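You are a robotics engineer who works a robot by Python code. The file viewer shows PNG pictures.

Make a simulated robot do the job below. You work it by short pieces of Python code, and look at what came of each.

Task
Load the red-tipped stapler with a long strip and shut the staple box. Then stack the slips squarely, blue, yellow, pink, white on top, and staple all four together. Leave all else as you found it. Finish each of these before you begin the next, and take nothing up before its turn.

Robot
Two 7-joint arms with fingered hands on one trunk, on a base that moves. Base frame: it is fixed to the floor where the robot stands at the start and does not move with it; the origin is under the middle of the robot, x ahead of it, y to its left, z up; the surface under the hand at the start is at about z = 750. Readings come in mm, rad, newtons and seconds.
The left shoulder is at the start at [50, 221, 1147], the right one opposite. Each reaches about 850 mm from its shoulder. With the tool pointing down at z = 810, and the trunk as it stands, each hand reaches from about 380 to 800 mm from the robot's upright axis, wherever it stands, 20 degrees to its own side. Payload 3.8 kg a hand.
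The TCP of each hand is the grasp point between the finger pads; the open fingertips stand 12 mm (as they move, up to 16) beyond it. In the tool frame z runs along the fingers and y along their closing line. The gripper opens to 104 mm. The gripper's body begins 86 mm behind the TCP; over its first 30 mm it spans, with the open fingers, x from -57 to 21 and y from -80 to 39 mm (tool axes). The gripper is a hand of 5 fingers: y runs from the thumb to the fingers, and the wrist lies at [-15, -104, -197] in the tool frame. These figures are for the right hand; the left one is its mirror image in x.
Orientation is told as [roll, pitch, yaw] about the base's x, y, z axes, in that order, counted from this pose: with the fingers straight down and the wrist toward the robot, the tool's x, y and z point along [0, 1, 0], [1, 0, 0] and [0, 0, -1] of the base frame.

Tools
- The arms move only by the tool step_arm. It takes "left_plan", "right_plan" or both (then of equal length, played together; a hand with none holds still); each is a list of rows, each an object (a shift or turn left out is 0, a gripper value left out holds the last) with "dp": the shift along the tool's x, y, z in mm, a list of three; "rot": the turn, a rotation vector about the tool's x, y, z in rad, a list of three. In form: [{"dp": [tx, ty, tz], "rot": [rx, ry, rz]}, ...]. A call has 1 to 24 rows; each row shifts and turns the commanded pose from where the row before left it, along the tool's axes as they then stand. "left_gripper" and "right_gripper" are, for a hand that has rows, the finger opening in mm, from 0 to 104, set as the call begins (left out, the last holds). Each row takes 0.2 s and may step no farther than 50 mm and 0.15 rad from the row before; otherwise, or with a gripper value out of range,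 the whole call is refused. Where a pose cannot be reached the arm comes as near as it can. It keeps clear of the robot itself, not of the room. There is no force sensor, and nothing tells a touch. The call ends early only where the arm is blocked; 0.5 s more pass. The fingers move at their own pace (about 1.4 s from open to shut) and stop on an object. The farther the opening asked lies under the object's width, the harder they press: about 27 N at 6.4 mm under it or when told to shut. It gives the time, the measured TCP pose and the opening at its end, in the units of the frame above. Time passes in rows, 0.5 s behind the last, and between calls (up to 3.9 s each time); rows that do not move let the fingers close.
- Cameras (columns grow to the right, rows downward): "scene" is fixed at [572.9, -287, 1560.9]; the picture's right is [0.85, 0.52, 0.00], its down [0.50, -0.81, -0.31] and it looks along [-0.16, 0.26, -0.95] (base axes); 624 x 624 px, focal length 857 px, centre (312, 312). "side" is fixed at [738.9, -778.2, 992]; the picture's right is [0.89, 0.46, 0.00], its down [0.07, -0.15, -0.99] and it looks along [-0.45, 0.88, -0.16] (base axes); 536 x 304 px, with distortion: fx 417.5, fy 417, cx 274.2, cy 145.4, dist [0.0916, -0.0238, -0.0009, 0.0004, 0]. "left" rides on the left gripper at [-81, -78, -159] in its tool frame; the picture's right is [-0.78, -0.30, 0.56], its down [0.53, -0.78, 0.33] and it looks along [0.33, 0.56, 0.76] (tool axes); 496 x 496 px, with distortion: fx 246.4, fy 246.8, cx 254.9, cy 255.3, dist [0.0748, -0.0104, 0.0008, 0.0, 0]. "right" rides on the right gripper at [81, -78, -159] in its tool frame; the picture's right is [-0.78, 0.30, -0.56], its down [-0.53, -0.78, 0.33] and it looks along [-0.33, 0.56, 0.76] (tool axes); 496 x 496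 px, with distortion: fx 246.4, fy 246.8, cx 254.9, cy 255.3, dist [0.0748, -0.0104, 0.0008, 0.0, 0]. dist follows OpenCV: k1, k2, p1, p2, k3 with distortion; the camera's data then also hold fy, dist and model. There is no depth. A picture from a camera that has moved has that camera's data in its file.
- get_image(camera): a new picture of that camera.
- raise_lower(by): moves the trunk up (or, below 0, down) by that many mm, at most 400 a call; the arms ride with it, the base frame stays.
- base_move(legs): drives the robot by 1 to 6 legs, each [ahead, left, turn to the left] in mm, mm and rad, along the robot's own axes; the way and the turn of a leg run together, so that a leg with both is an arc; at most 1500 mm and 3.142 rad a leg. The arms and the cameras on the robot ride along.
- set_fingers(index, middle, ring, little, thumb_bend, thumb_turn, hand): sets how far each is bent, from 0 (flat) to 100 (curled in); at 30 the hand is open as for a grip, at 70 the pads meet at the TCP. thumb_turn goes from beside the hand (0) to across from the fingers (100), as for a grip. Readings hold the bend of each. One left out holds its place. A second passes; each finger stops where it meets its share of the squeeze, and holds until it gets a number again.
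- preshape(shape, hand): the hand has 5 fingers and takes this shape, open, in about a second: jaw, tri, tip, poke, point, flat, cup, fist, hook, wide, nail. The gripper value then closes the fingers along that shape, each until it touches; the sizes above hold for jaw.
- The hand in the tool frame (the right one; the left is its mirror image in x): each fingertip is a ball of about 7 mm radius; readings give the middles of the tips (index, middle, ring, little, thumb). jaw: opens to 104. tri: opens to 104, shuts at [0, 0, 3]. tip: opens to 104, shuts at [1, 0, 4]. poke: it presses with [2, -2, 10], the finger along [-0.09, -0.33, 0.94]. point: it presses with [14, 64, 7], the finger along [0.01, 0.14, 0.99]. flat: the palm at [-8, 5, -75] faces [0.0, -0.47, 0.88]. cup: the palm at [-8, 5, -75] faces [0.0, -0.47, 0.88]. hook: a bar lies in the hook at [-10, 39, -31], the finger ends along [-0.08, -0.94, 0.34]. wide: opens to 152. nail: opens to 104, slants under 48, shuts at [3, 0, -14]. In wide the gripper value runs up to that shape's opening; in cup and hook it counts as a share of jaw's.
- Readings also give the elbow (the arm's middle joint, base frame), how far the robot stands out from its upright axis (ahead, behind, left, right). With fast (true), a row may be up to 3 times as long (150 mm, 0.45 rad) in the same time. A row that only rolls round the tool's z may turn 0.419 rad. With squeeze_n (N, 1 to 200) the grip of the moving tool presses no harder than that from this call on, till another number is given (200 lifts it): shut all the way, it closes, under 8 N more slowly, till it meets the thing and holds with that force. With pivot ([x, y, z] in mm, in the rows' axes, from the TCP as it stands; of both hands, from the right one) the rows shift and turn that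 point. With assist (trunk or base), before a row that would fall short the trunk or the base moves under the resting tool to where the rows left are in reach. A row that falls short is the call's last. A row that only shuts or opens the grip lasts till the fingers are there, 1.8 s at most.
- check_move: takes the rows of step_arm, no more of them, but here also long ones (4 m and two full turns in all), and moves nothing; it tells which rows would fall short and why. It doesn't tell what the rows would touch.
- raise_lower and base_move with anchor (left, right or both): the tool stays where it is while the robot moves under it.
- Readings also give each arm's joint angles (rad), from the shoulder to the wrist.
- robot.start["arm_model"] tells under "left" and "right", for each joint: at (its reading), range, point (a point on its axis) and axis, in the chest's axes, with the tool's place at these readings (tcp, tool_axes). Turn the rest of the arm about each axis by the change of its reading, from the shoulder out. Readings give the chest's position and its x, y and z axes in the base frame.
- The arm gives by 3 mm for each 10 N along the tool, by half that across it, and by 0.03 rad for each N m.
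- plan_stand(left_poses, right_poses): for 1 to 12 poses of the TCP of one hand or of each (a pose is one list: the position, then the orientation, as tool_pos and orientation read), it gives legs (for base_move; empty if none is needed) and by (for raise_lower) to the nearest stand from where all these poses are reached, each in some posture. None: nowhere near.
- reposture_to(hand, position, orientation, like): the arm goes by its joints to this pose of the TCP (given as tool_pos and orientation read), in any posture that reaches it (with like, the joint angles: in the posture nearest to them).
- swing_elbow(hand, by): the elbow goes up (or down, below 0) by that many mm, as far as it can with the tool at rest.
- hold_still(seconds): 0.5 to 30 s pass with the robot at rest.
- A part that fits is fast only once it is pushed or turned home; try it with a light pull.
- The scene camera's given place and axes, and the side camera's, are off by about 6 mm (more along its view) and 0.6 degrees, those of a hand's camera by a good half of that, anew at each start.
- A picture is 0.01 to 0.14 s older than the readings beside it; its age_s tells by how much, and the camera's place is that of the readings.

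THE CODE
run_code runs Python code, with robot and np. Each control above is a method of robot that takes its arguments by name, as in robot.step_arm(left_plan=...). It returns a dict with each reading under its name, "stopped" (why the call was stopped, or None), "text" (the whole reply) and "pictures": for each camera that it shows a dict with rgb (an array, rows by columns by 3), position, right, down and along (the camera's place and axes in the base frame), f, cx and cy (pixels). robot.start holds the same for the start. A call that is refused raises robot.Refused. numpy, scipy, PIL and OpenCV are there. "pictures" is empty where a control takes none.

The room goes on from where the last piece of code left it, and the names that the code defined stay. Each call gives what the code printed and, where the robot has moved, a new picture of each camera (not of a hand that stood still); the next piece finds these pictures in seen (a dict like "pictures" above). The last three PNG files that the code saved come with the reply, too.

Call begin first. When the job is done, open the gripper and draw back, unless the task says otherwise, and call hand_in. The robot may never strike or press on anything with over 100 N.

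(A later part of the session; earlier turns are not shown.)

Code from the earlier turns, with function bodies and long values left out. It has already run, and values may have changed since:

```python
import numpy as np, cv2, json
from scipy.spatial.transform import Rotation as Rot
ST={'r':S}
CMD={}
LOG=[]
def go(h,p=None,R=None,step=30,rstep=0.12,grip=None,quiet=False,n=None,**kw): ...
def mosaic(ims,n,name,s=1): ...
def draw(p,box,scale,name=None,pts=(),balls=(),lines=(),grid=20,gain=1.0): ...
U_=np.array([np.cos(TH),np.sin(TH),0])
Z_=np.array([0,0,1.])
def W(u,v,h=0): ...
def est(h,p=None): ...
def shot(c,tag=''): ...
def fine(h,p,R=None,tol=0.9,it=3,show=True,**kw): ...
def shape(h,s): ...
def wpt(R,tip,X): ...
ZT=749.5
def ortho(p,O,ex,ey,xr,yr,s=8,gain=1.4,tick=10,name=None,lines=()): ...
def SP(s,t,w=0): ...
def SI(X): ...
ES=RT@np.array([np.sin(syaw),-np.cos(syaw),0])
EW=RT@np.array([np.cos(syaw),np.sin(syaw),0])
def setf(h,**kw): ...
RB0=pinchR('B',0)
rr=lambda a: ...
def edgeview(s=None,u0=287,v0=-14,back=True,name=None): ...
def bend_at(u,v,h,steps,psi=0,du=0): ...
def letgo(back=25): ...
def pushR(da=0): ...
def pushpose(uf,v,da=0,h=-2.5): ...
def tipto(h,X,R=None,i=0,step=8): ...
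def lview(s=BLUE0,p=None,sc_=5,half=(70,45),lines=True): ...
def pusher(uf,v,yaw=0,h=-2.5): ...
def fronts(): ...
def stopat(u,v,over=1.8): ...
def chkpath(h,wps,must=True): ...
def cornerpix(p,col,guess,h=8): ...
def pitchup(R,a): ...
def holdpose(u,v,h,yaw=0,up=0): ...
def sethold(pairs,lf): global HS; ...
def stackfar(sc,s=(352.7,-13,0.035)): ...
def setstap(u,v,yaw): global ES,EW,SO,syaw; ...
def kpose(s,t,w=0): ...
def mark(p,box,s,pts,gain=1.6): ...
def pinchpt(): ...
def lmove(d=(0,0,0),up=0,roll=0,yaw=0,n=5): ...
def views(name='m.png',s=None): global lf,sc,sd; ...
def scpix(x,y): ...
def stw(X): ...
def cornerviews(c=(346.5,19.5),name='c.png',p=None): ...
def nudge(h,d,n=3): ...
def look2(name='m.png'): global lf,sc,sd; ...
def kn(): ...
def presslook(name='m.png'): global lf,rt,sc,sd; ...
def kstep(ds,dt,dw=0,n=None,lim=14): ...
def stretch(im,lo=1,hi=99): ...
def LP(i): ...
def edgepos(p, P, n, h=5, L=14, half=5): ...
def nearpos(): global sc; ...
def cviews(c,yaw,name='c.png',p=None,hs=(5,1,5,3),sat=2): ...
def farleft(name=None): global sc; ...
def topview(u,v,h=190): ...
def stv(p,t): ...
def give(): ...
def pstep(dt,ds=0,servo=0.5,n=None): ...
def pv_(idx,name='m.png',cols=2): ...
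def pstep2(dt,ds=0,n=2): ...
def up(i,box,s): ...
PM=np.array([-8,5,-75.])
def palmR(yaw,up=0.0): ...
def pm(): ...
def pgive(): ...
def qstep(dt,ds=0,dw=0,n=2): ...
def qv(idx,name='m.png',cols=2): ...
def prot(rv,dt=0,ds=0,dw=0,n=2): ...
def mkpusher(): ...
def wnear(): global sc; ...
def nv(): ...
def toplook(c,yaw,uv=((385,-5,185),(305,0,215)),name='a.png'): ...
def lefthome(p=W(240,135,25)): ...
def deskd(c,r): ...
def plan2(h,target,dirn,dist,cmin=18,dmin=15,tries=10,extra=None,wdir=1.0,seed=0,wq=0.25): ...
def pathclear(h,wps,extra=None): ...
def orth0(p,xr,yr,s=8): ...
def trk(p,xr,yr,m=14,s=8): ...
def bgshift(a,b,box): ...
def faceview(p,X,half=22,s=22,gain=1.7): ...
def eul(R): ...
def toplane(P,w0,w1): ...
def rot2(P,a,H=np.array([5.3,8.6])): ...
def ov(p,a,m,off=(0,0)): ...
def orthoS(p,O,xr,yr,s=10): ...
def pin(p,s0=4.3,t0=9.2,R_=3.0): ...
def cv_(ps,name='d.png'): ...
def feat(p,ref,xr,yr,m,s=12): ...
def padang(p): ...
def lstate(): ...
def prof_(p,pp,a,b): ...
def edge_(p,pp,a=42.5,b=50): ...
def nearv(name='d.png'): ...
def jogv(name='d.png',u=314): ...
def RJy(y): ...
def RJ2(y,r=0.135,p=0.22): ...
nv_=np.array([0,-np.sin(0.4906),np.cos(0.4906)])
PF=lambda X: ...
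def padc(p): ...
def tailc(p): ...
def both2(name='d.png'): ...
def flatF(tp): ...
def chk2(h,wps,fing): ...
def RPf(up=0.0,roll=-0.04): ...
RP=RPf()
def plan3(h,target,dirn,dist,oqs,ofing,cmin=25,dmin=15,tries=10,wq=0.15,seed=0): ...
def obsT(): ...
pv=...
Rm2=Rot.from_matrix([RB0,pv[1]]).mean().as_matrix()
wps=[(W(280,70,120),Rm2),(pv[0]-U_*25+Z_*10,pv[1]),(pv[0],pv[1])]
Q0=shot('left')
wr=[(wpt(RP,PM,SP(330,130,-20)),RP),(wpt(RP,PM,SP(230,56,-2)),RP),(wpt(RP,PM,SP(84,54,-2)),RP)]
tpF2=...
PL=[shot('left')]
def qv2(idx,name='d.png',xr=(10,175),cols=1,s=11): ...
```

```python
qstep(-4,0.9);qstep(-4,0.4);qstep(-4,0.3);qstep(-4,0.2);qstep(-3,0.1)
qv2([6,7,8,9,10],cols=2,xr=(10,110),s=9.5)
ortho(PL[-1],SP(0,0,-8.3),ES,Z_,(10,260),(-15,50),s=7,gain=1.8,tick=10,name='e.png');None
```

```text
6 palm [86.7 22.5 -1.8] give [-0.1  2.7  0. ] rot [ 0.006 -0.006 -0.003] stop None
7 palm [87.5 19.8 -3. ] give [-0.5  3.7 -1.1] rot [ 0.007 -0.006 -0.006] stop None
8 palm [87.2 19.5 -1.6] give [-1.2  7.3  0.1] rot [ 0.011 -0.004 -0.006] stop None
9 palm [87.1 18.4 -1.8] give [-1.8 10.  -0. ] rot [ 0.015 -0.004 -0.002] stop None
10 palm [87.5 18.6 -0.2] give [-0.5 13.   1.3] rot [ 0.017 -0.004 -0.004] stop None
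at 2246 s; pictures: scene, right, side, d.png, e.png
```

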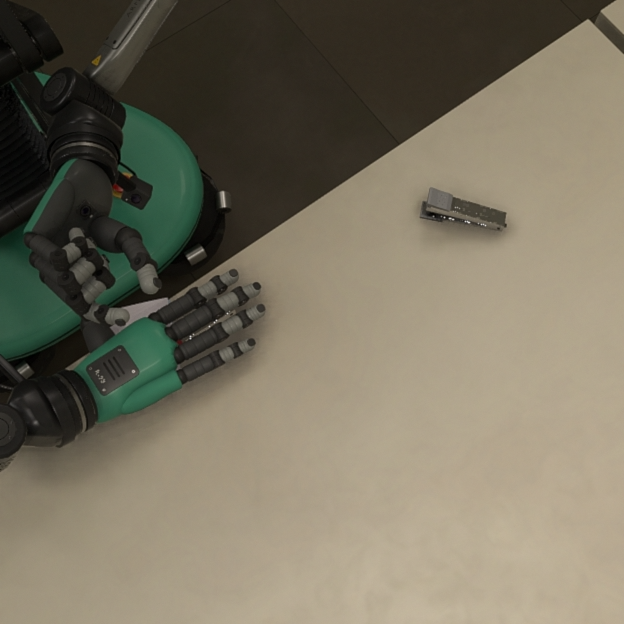

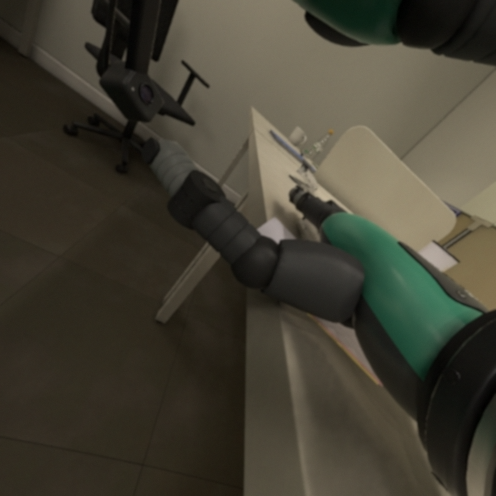

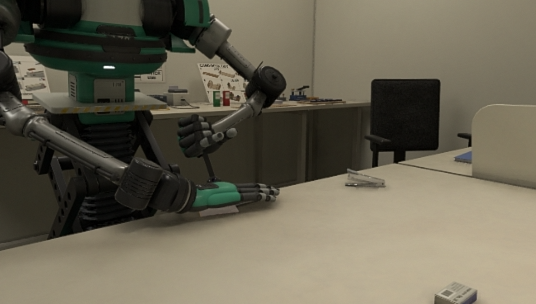

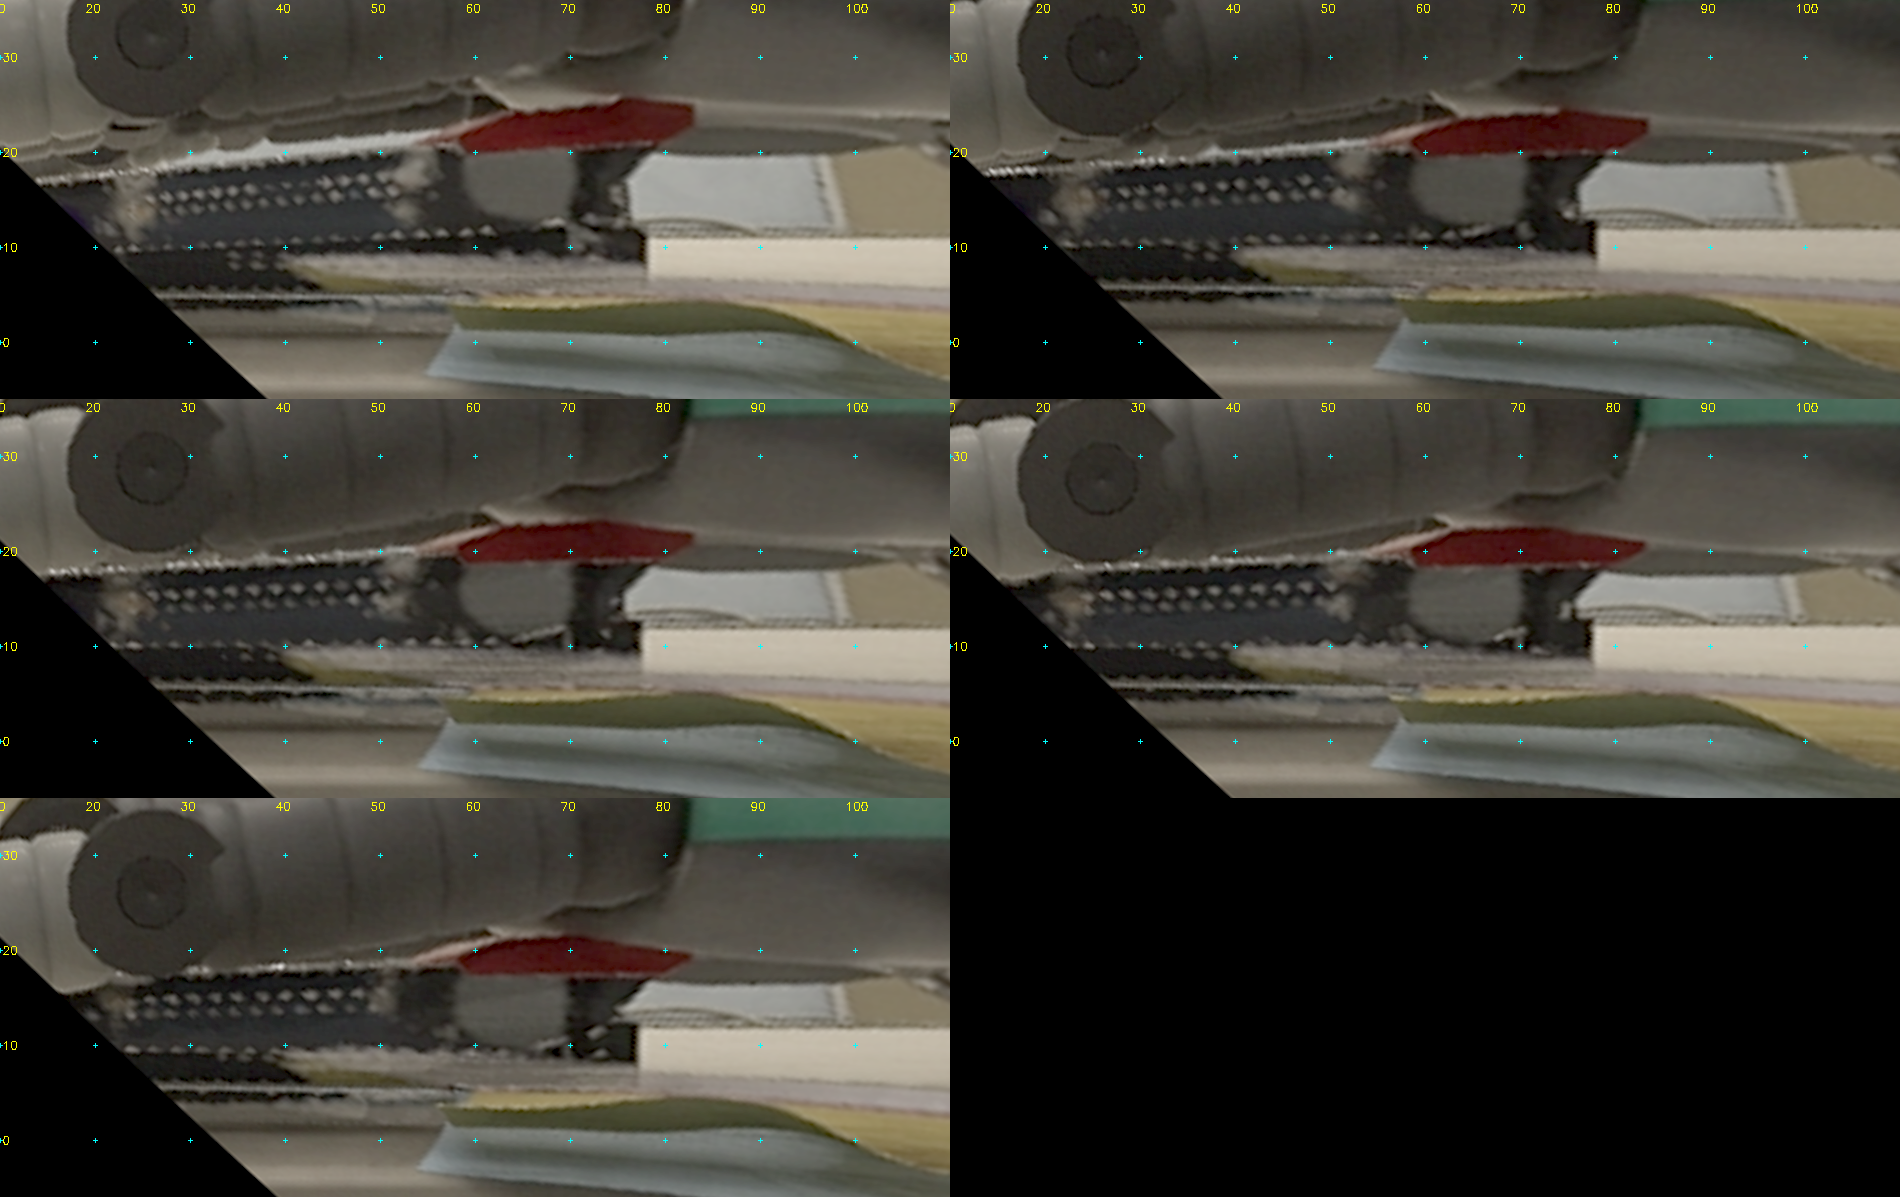

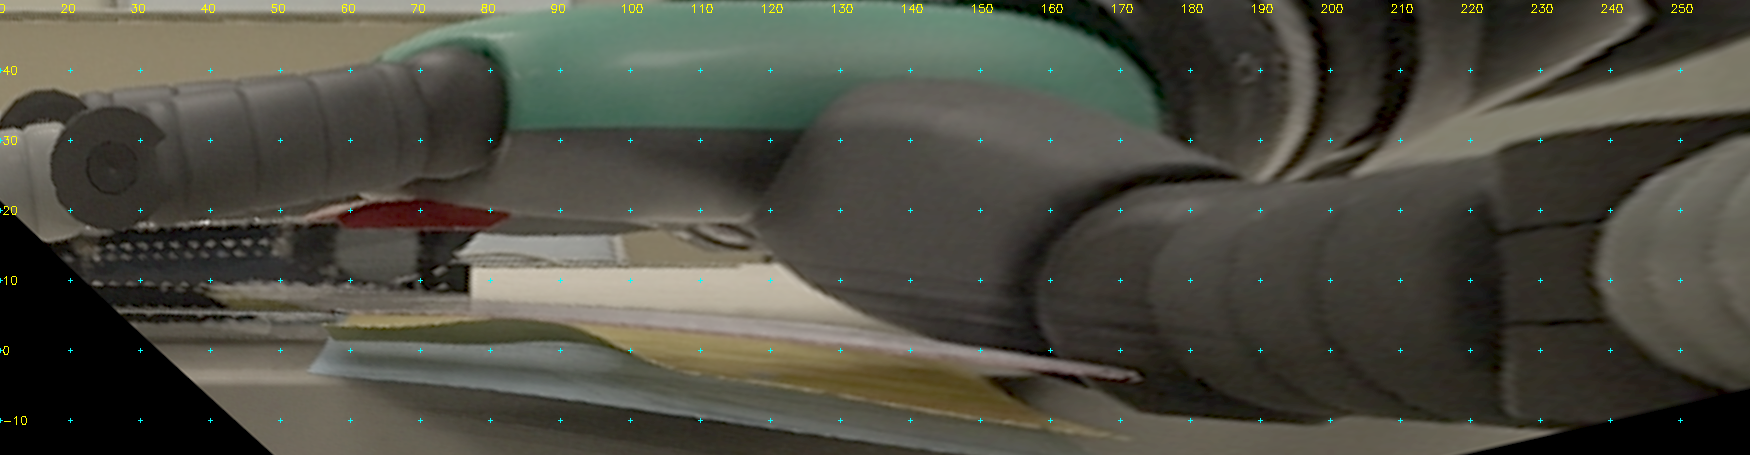

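```python
for i in range(len(LOG)-1,len(LOG)-45,-1):
    p=LOG[i]
    if p['cam']=='right': print(i,SI(p['cmd'][0]+p['cmd'][1]@PM)[1],p['tips'][4],p['tips'][0],p['tips'][3])
for i in(1645,1662,1668,1671,1674,1677,1682,1688,1695,1701,1710): print(i,LOG[i]['tips'][4])
r=shot('right');l=PL[-1]
mosaic([draw(r,(200,200,400,400),4.5,grid=0,gain=2.0),draw(l,(210,0,390,180),5,grid=0,gain=2.0)],2,'d.png')
```

```text
1970 5.0 [102.5  -6.8 -75.5] [ 12.   98.1 -26.3] [-54.7  74.8 -35.7]
1968 8.0 [102.5  -6.8 -75.5] [ 12.   98.1 -26.3] [-54.7  74.8 -35.7]
1966 12.0 [102.5  -6.8 -75.5] [ 12.   98.1 -26.3] [-54.7  74.8 -35.7]
1964 16.0 [102.5  -6.8 -75.5] [ 12.   98.1 -26.3] [-54.7  74.8 -35.7]
1962 20.0 [102.5  -6.8 -75.5] [ 12.   98.1 -26.3] [-54.7  74.8 -35.7]
1960 24.0 [102.5  -6.8 -75.5] [ 12.   98.1 -26.3] [-54.7  74.8 -35.7]
1958 28.0 [102.5  -6.8 -75.5] [ 12.   98.1 -26.3] [-54.7  74.8 -35.7]
1956 32.0 [102.5  -6.8 -75.5] [ 12.   98.1 -26.3] [-54.7  74.8 -35.7]
1954 36.0 [102.5  -6.8 -75.5] [ 12.   98.1 -26.3] [-54.7  74.8 -35.7]
1952 40.0 [102.5  -6.8 -75.5] [ 12.   98.1 -26.3] [-54.7  74.8 -35.7]
1950 48.0 [102.5  -6.8 -75.5] [ 12.   98.1 -26.3] [-54.7  74.8 -35.7]
1949 48.0 [102.5  -6.8 -75.5] [ 12.   98.1 -26.3] [-54.7  74.8 -35.7]
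1947 48.0 [102.5  -6.8 -75.5] [ 12.   98.1 -26.3] [-54.7  74.8 -35.7]
1946 48.0 [102.5  -6.8 -75.5] [ 12.   98.1 -26.3] [-54.7  74.8 -35.7]
1945 48.0 [102.5  -6.8 -75.5] [ 12.   98.1 -26.3] [-54.7  74.8 -35.7]
1944 48.0 [102.5  -6.8 -75.5] [ 12.   98.1 -26.3] [-54.7  74.8 -35.7]
1937 79.8 [ 39.5  56.2 -46. ] [ 7.6 74.2 -5.7] [-54.5  72.5 -32.9]
1936 75.8 [ 39.5  56.2 -46. ] [ 8.1 76.  -5.5] [-54.5  72.5 -32.9]
1928 74.3 [ 39.5  56.2 -46. ] [ 8.6 75.4 -5.6] [-54.5  72.5 -32.9]
1927 75.5 [ 39.5  56.2 -46. ] [ 8.5 74.6 -5.1] [-54.5  72.5 -32.9]
1645 [102.4  -6.4 -74.5]
1662 [102.4  -6.4 -74.5]
1668 [102.4  -6.4 -74.5]
1671 [102.4  -6.4 -74.5]
1674 [102.   -6.5 -76.1]
1677 [102.   -6.5 -76.1]
1682 [102.   -6.5 -76.1]
1688 [101.4  -6.4 -77.4]
1695 [101.9  -6.1 -75.7]
1701 [102.8  -5.6 -75.1]
1710 [102.8  -5.6 -75.1]
at 2246 s; pictures: d.png
```

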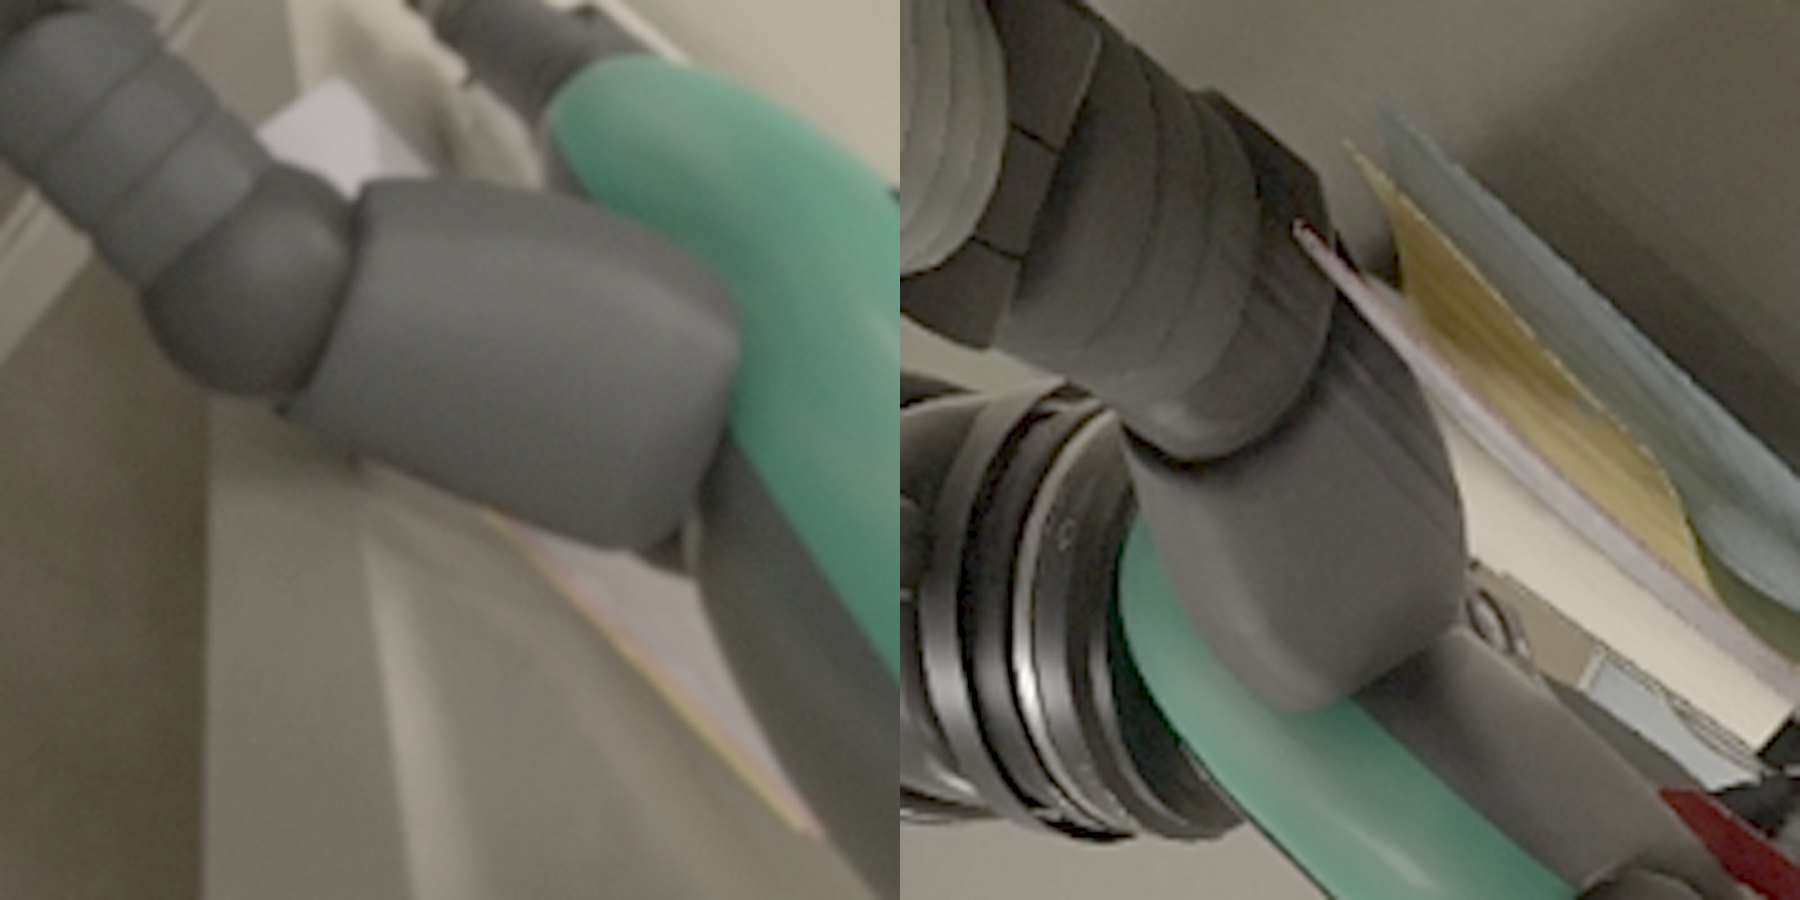

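```python
def prot2(rv,dt=0,ds=0,dw=0,n=3):
    p0,Ra=CMD['right'];t,R=est('right');C=SP(82,22,0)+(p0-t);Q=Rot.from_rotvec(ES*rv[0]+Z_*rv[1]+EW*rv[2]).as_matrix()
    go('right',C+Q@(p0-C)+ES*ds+Z_*dt+EW*dw,Q@Ra,quiet=True,n=n,lim=34)
    PL.append(shot('left'));g,r_=pgive();k=pm();t,R=est('right');tp=np.array(ST['r']['right_fingertips']);nn=R@nv_
    print(len(PL)-1,'palm',k,'give',g.round(1),'tilt',np.array([nn@ES,nn@EW]).round(3),'tip h',(tp@R.T+t)[:,2].round(0)-ZT,'thumb',tp[4],'stop',ST['r']['stopped']);return k,g,r_
prot2((-0.06,0,0))
prot2((0,0,0),-3.5);prot2((0,0,0),-3.5);prot2((0,0,0),-3)
def qv3(idx,name='d.png'): mosaic([ortho(PL[i],SP(0,0,-8.3),ES,Z_,(40,92),(0,26),s=18,gain=2.0,tick=5) for i in idx],2,name)
qv3([10,11,12,13,14,6])
```

```text
11 palm [86.9 17.7 -0.1] give [-1.7 12.8  2.1] tilt [ 0.009 -0.071] tip h [19.5 17.5 16.5 11.5 20.5] thumb [102.5  -6.8 -75.5] stop None
12 palm [86.5 18.  -1. ] give [-1.9 16.6  1.9] tilt [ 0.004 -0.071] tip h [19.5 17.5 17.5 12.5 20.5] thumb [102.5  -6.8 -75.5] stop None
13 palm [87.1 15.9 -0.9] give [-2.  18.5  1.5] tilt [ 0.002 -0.07 ] tip h [17.5 16.5 15.5 10.5 18.5] thumb [102.5  -6.8 -75.5] stop None
14 palm [86.5 15.6 -1.4] give [-2.9 20.4  1.2] tilt [-0.01  -0.064] tip h [18.5 17.5 16.5 11.5 17.5] thumb [102.5  -6.8 -75.5] stop None
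at 2250 s; pictures: scene, side, d.png
```

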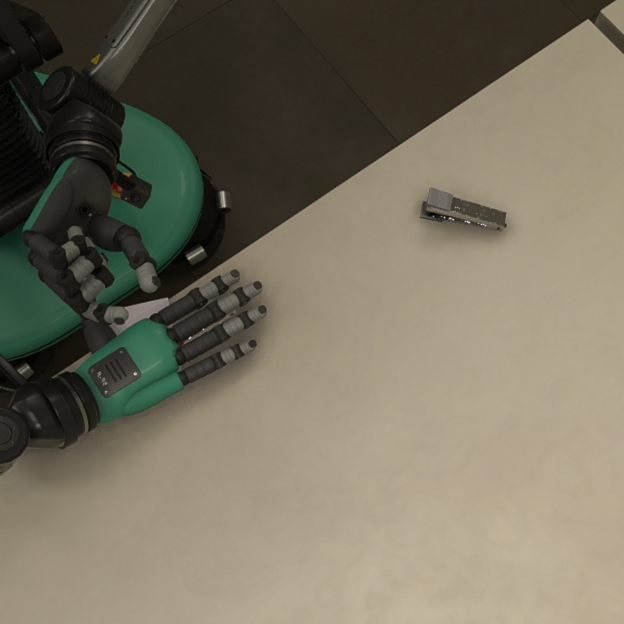

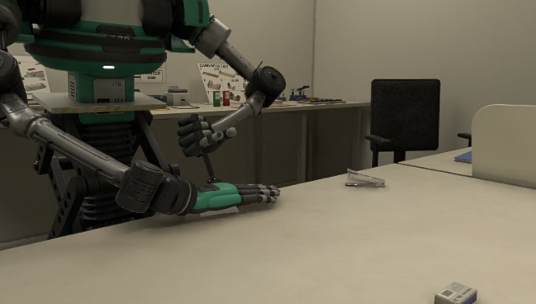

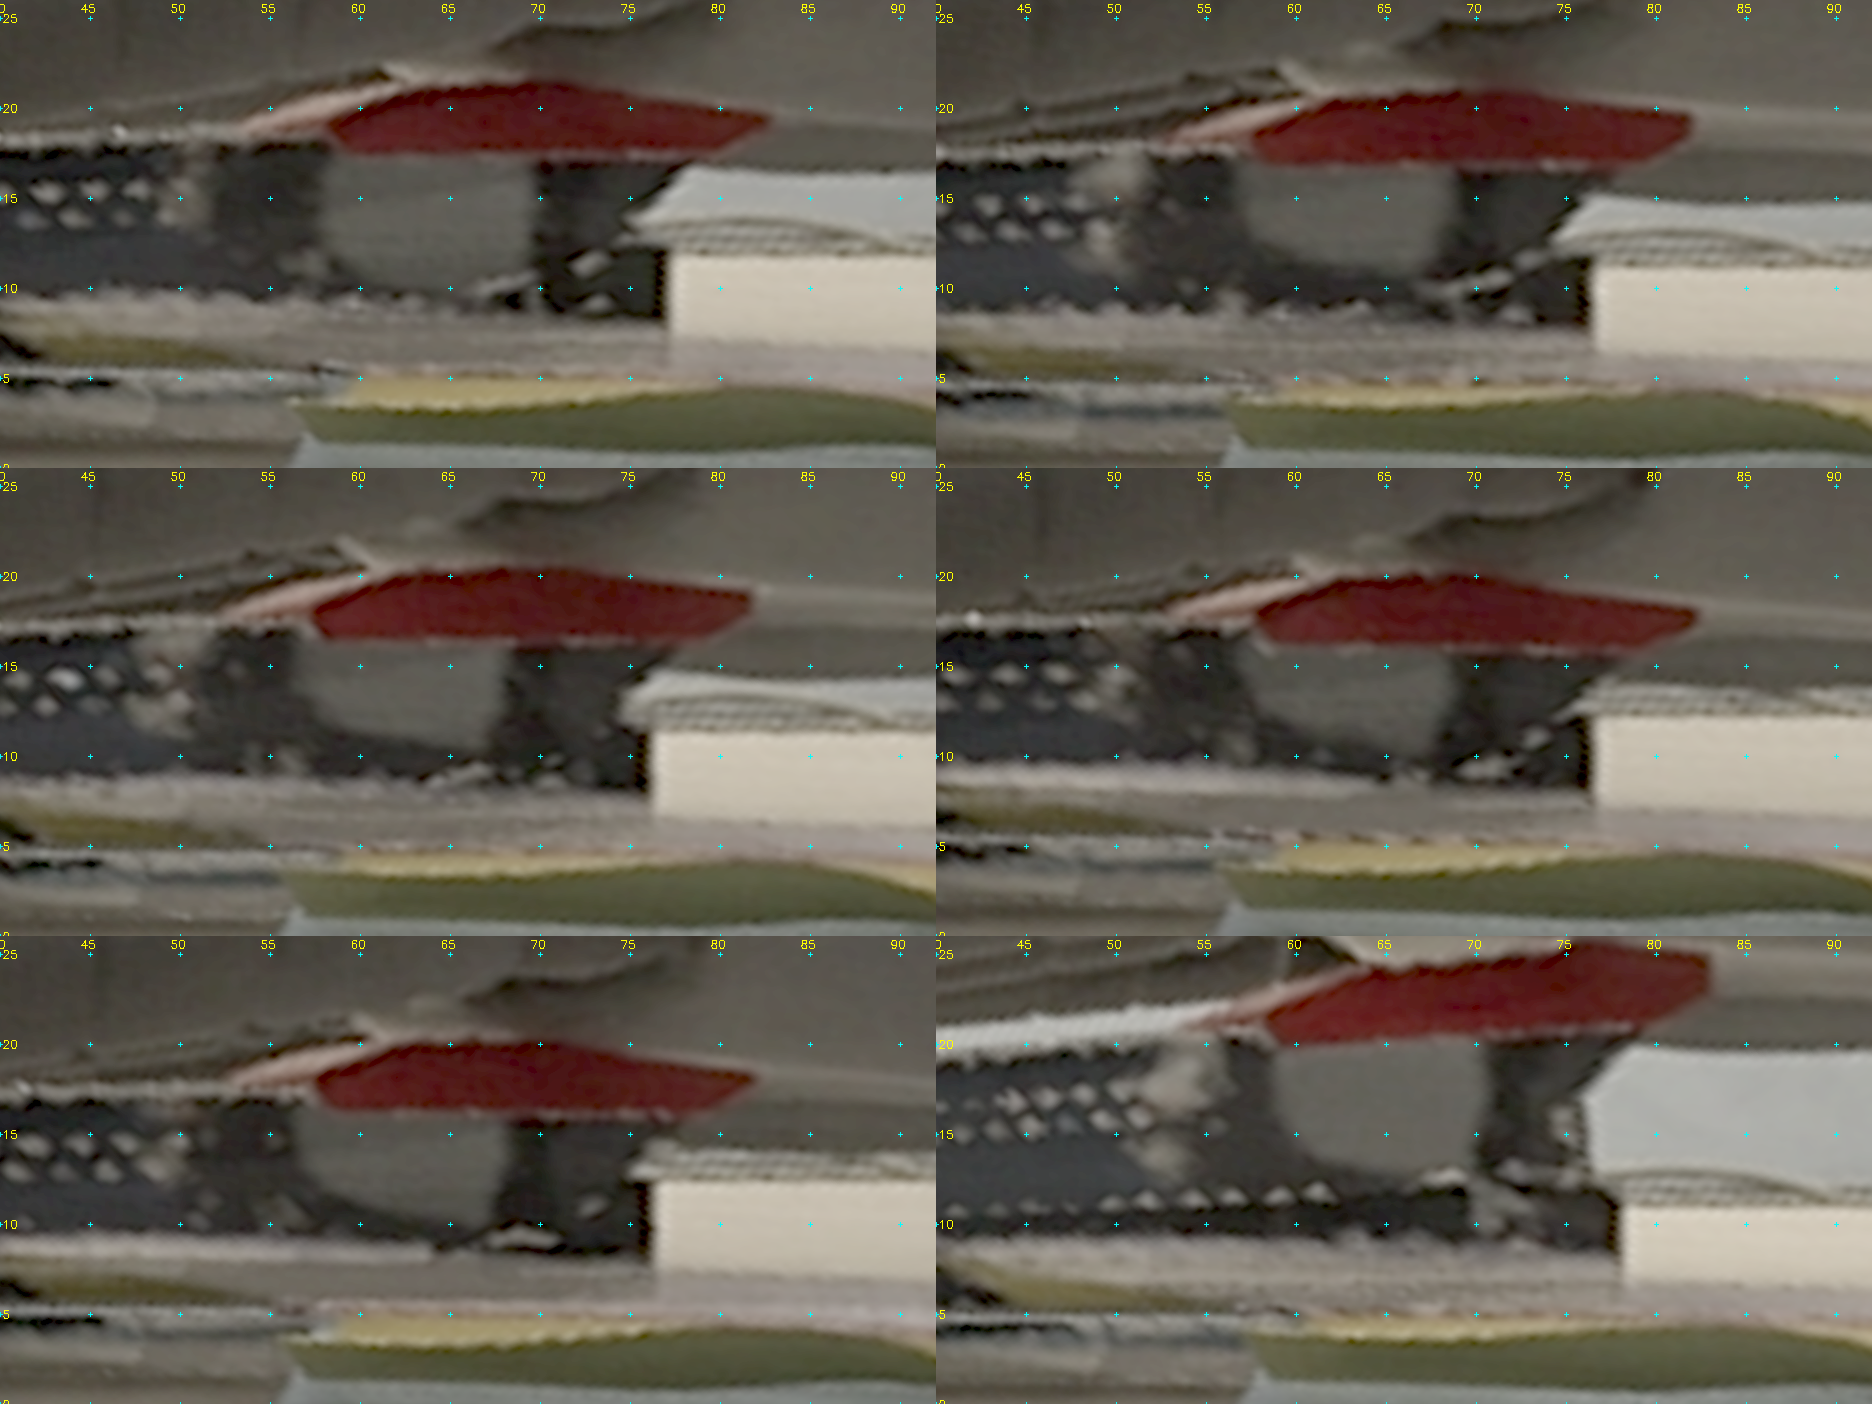

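```python
print(pm(), pgive())
print(len(PL))
```

```text
[86.5 15.6 -1.4] (array([-2.855, 20.431,  1.202]), array([ 0.037, -0.009,  0.009]))
15
at 2250 s; pictures: none, as the robot has not moved
```

```python
prot2((0,0,0),-2.5,0,0)
qv3([0,13,14,15]); qv2([15],'e.png')
```

```text
15 palm [86.9 13.9 -1. ] give [-2.  21.4  0.7] tilt [-0.001 -0.066] tip h [16.5 13.5 14.5  9.5 16.5] thumb [102.5  -6.8 -75.5] stop None
at 2251 s; pictures: scene, side, d.png, e.png
```

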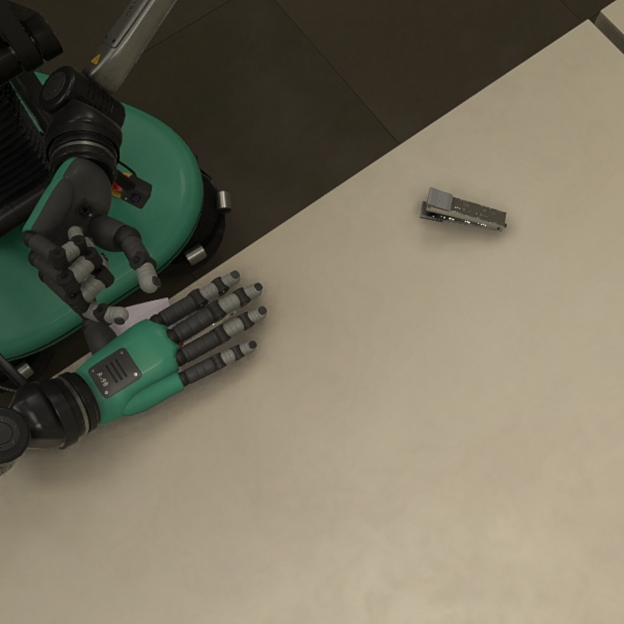

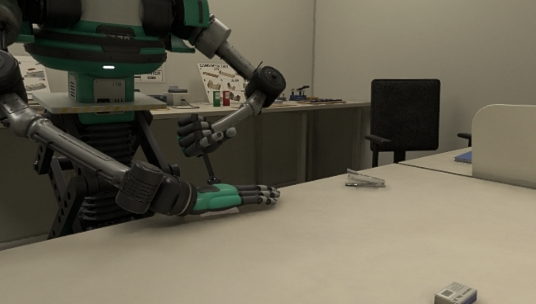

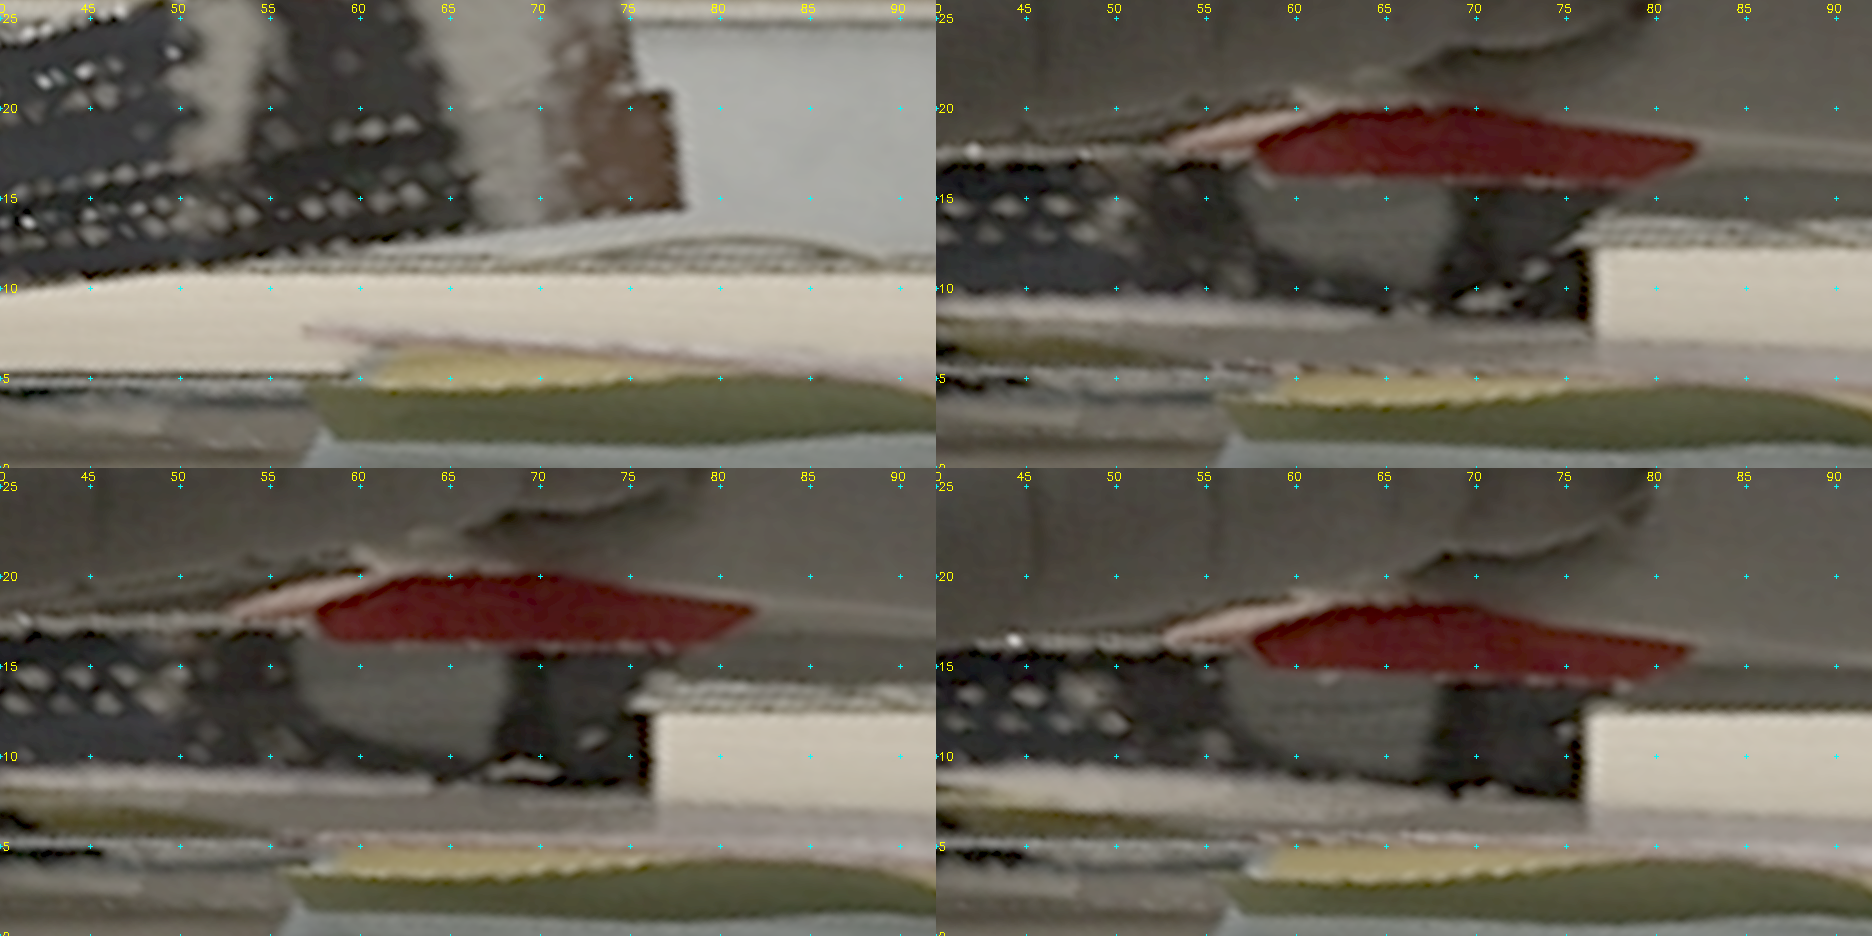

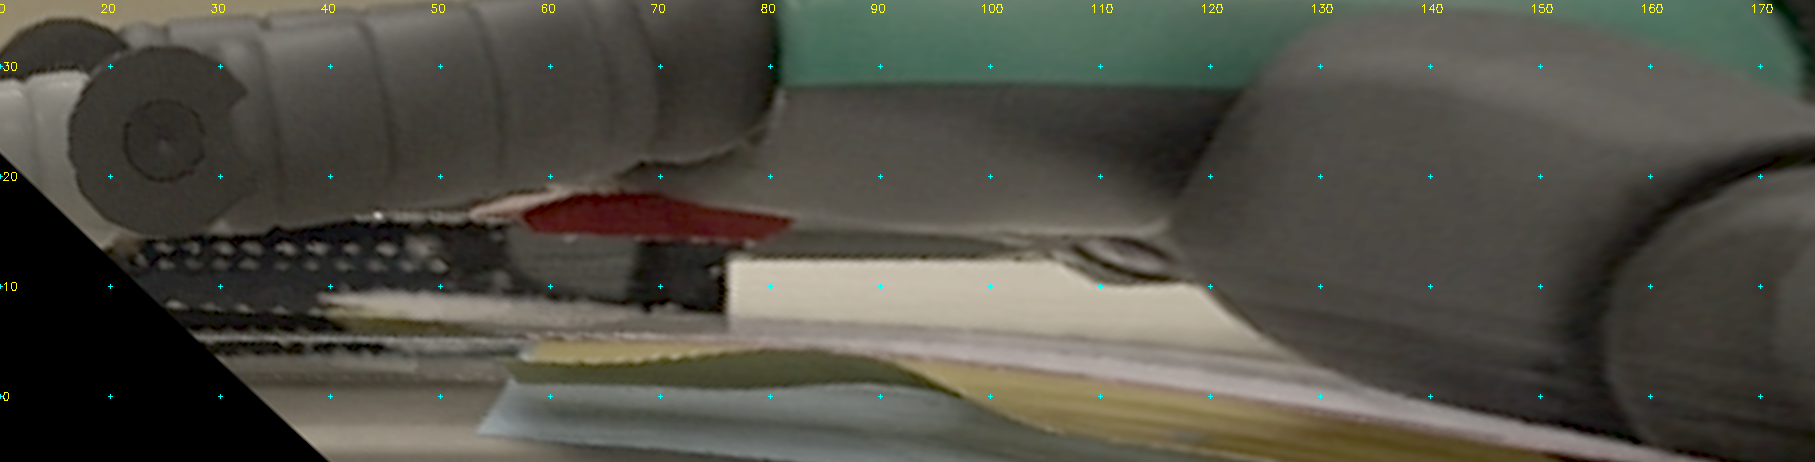

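```python
prot2((0,0,0),-2.5,0,0)
qv3([13,14,15,16]); qv2([16],'e.png')
```

```text
16 palm [86.8 13.8 -0.7] give [-1.9 23.8  1. ] tilt [-0.009 -0.063] tip h [16.5 15.5 15.5  9.5 18.5] thumb [102.2  -6.4 -78.9] stop None
at 2252 s; pictures: scene, side, d.png, e.png
```

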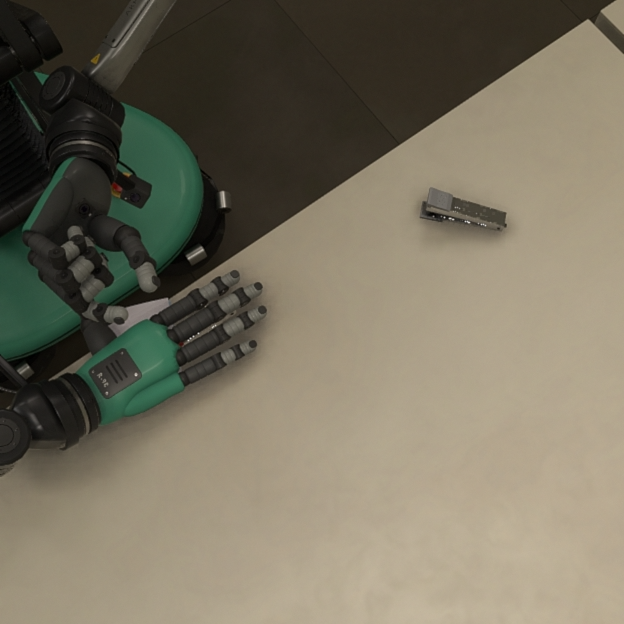

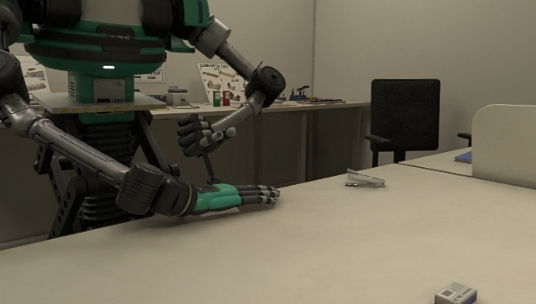

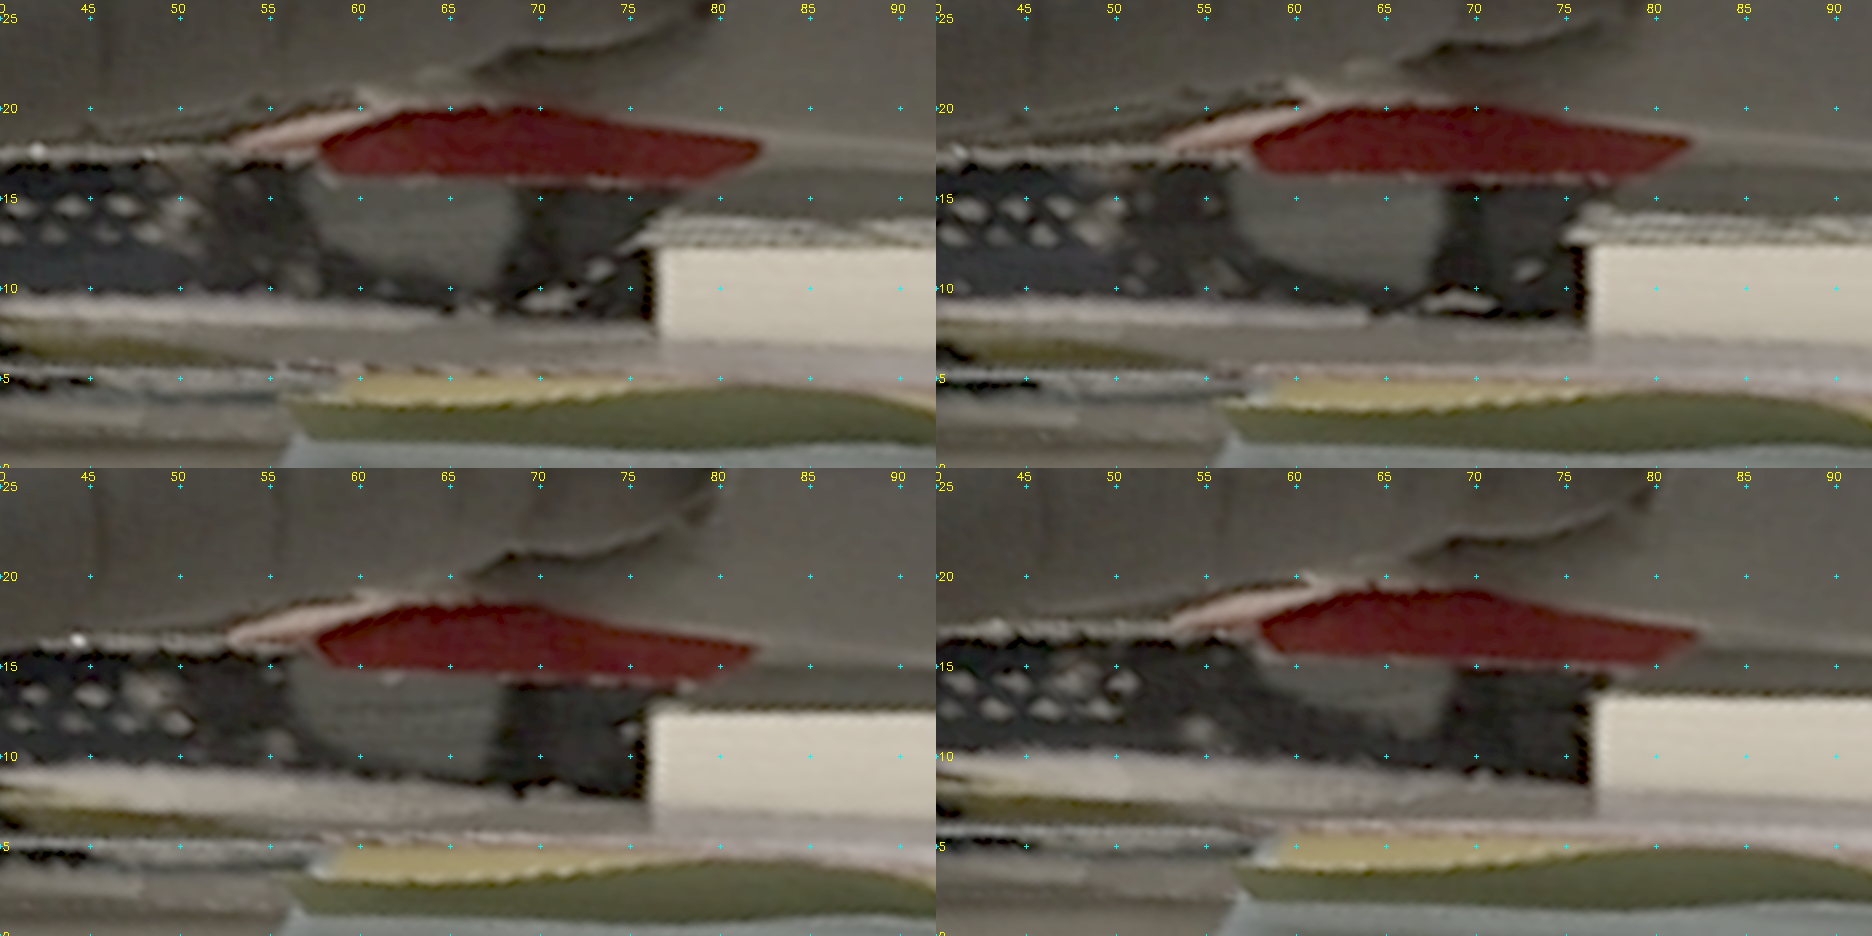

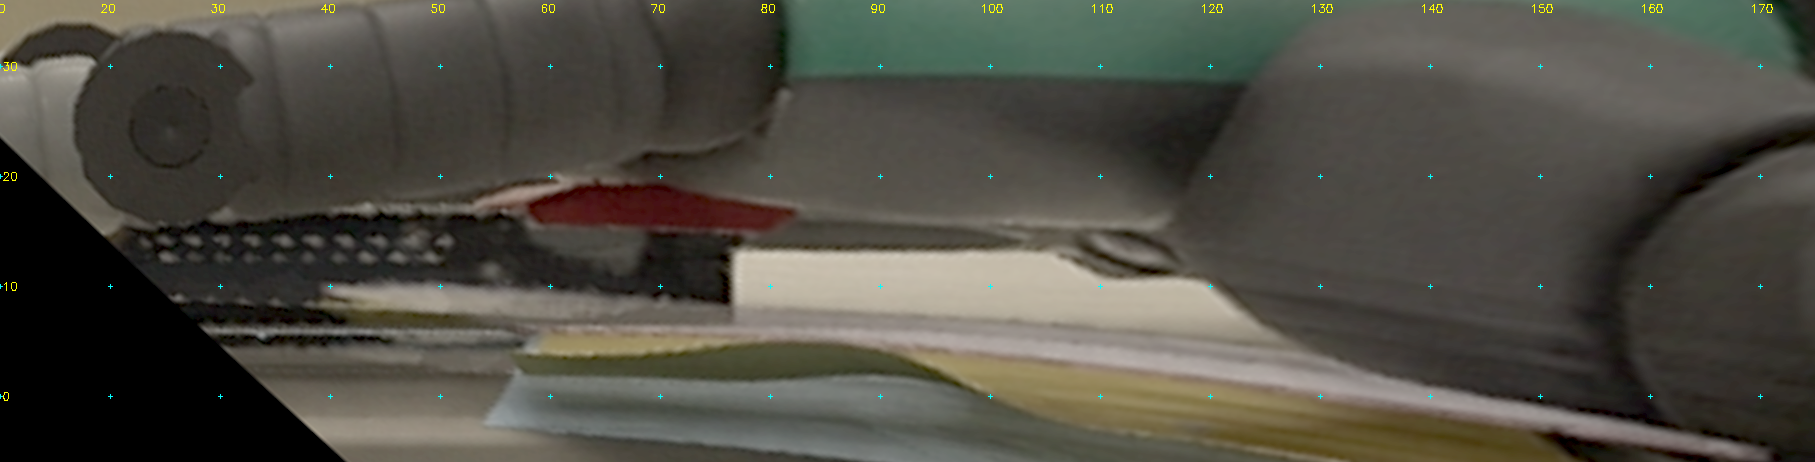

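```python
prot2((-0.012,0,0),-2.0,0,0)
qv3([14,15,16,17])
```

```text
17 palm [85.9 12.8 -0.2] give [-2.7 24.7  2.2] tilt [-0.013 -0.065] tip h [16.5 15.5 14.5  9.5 19.5] thumb [100.8  -3.6 -79.1] stop None
at 2253 s; pictures: scene, side, d.png
```

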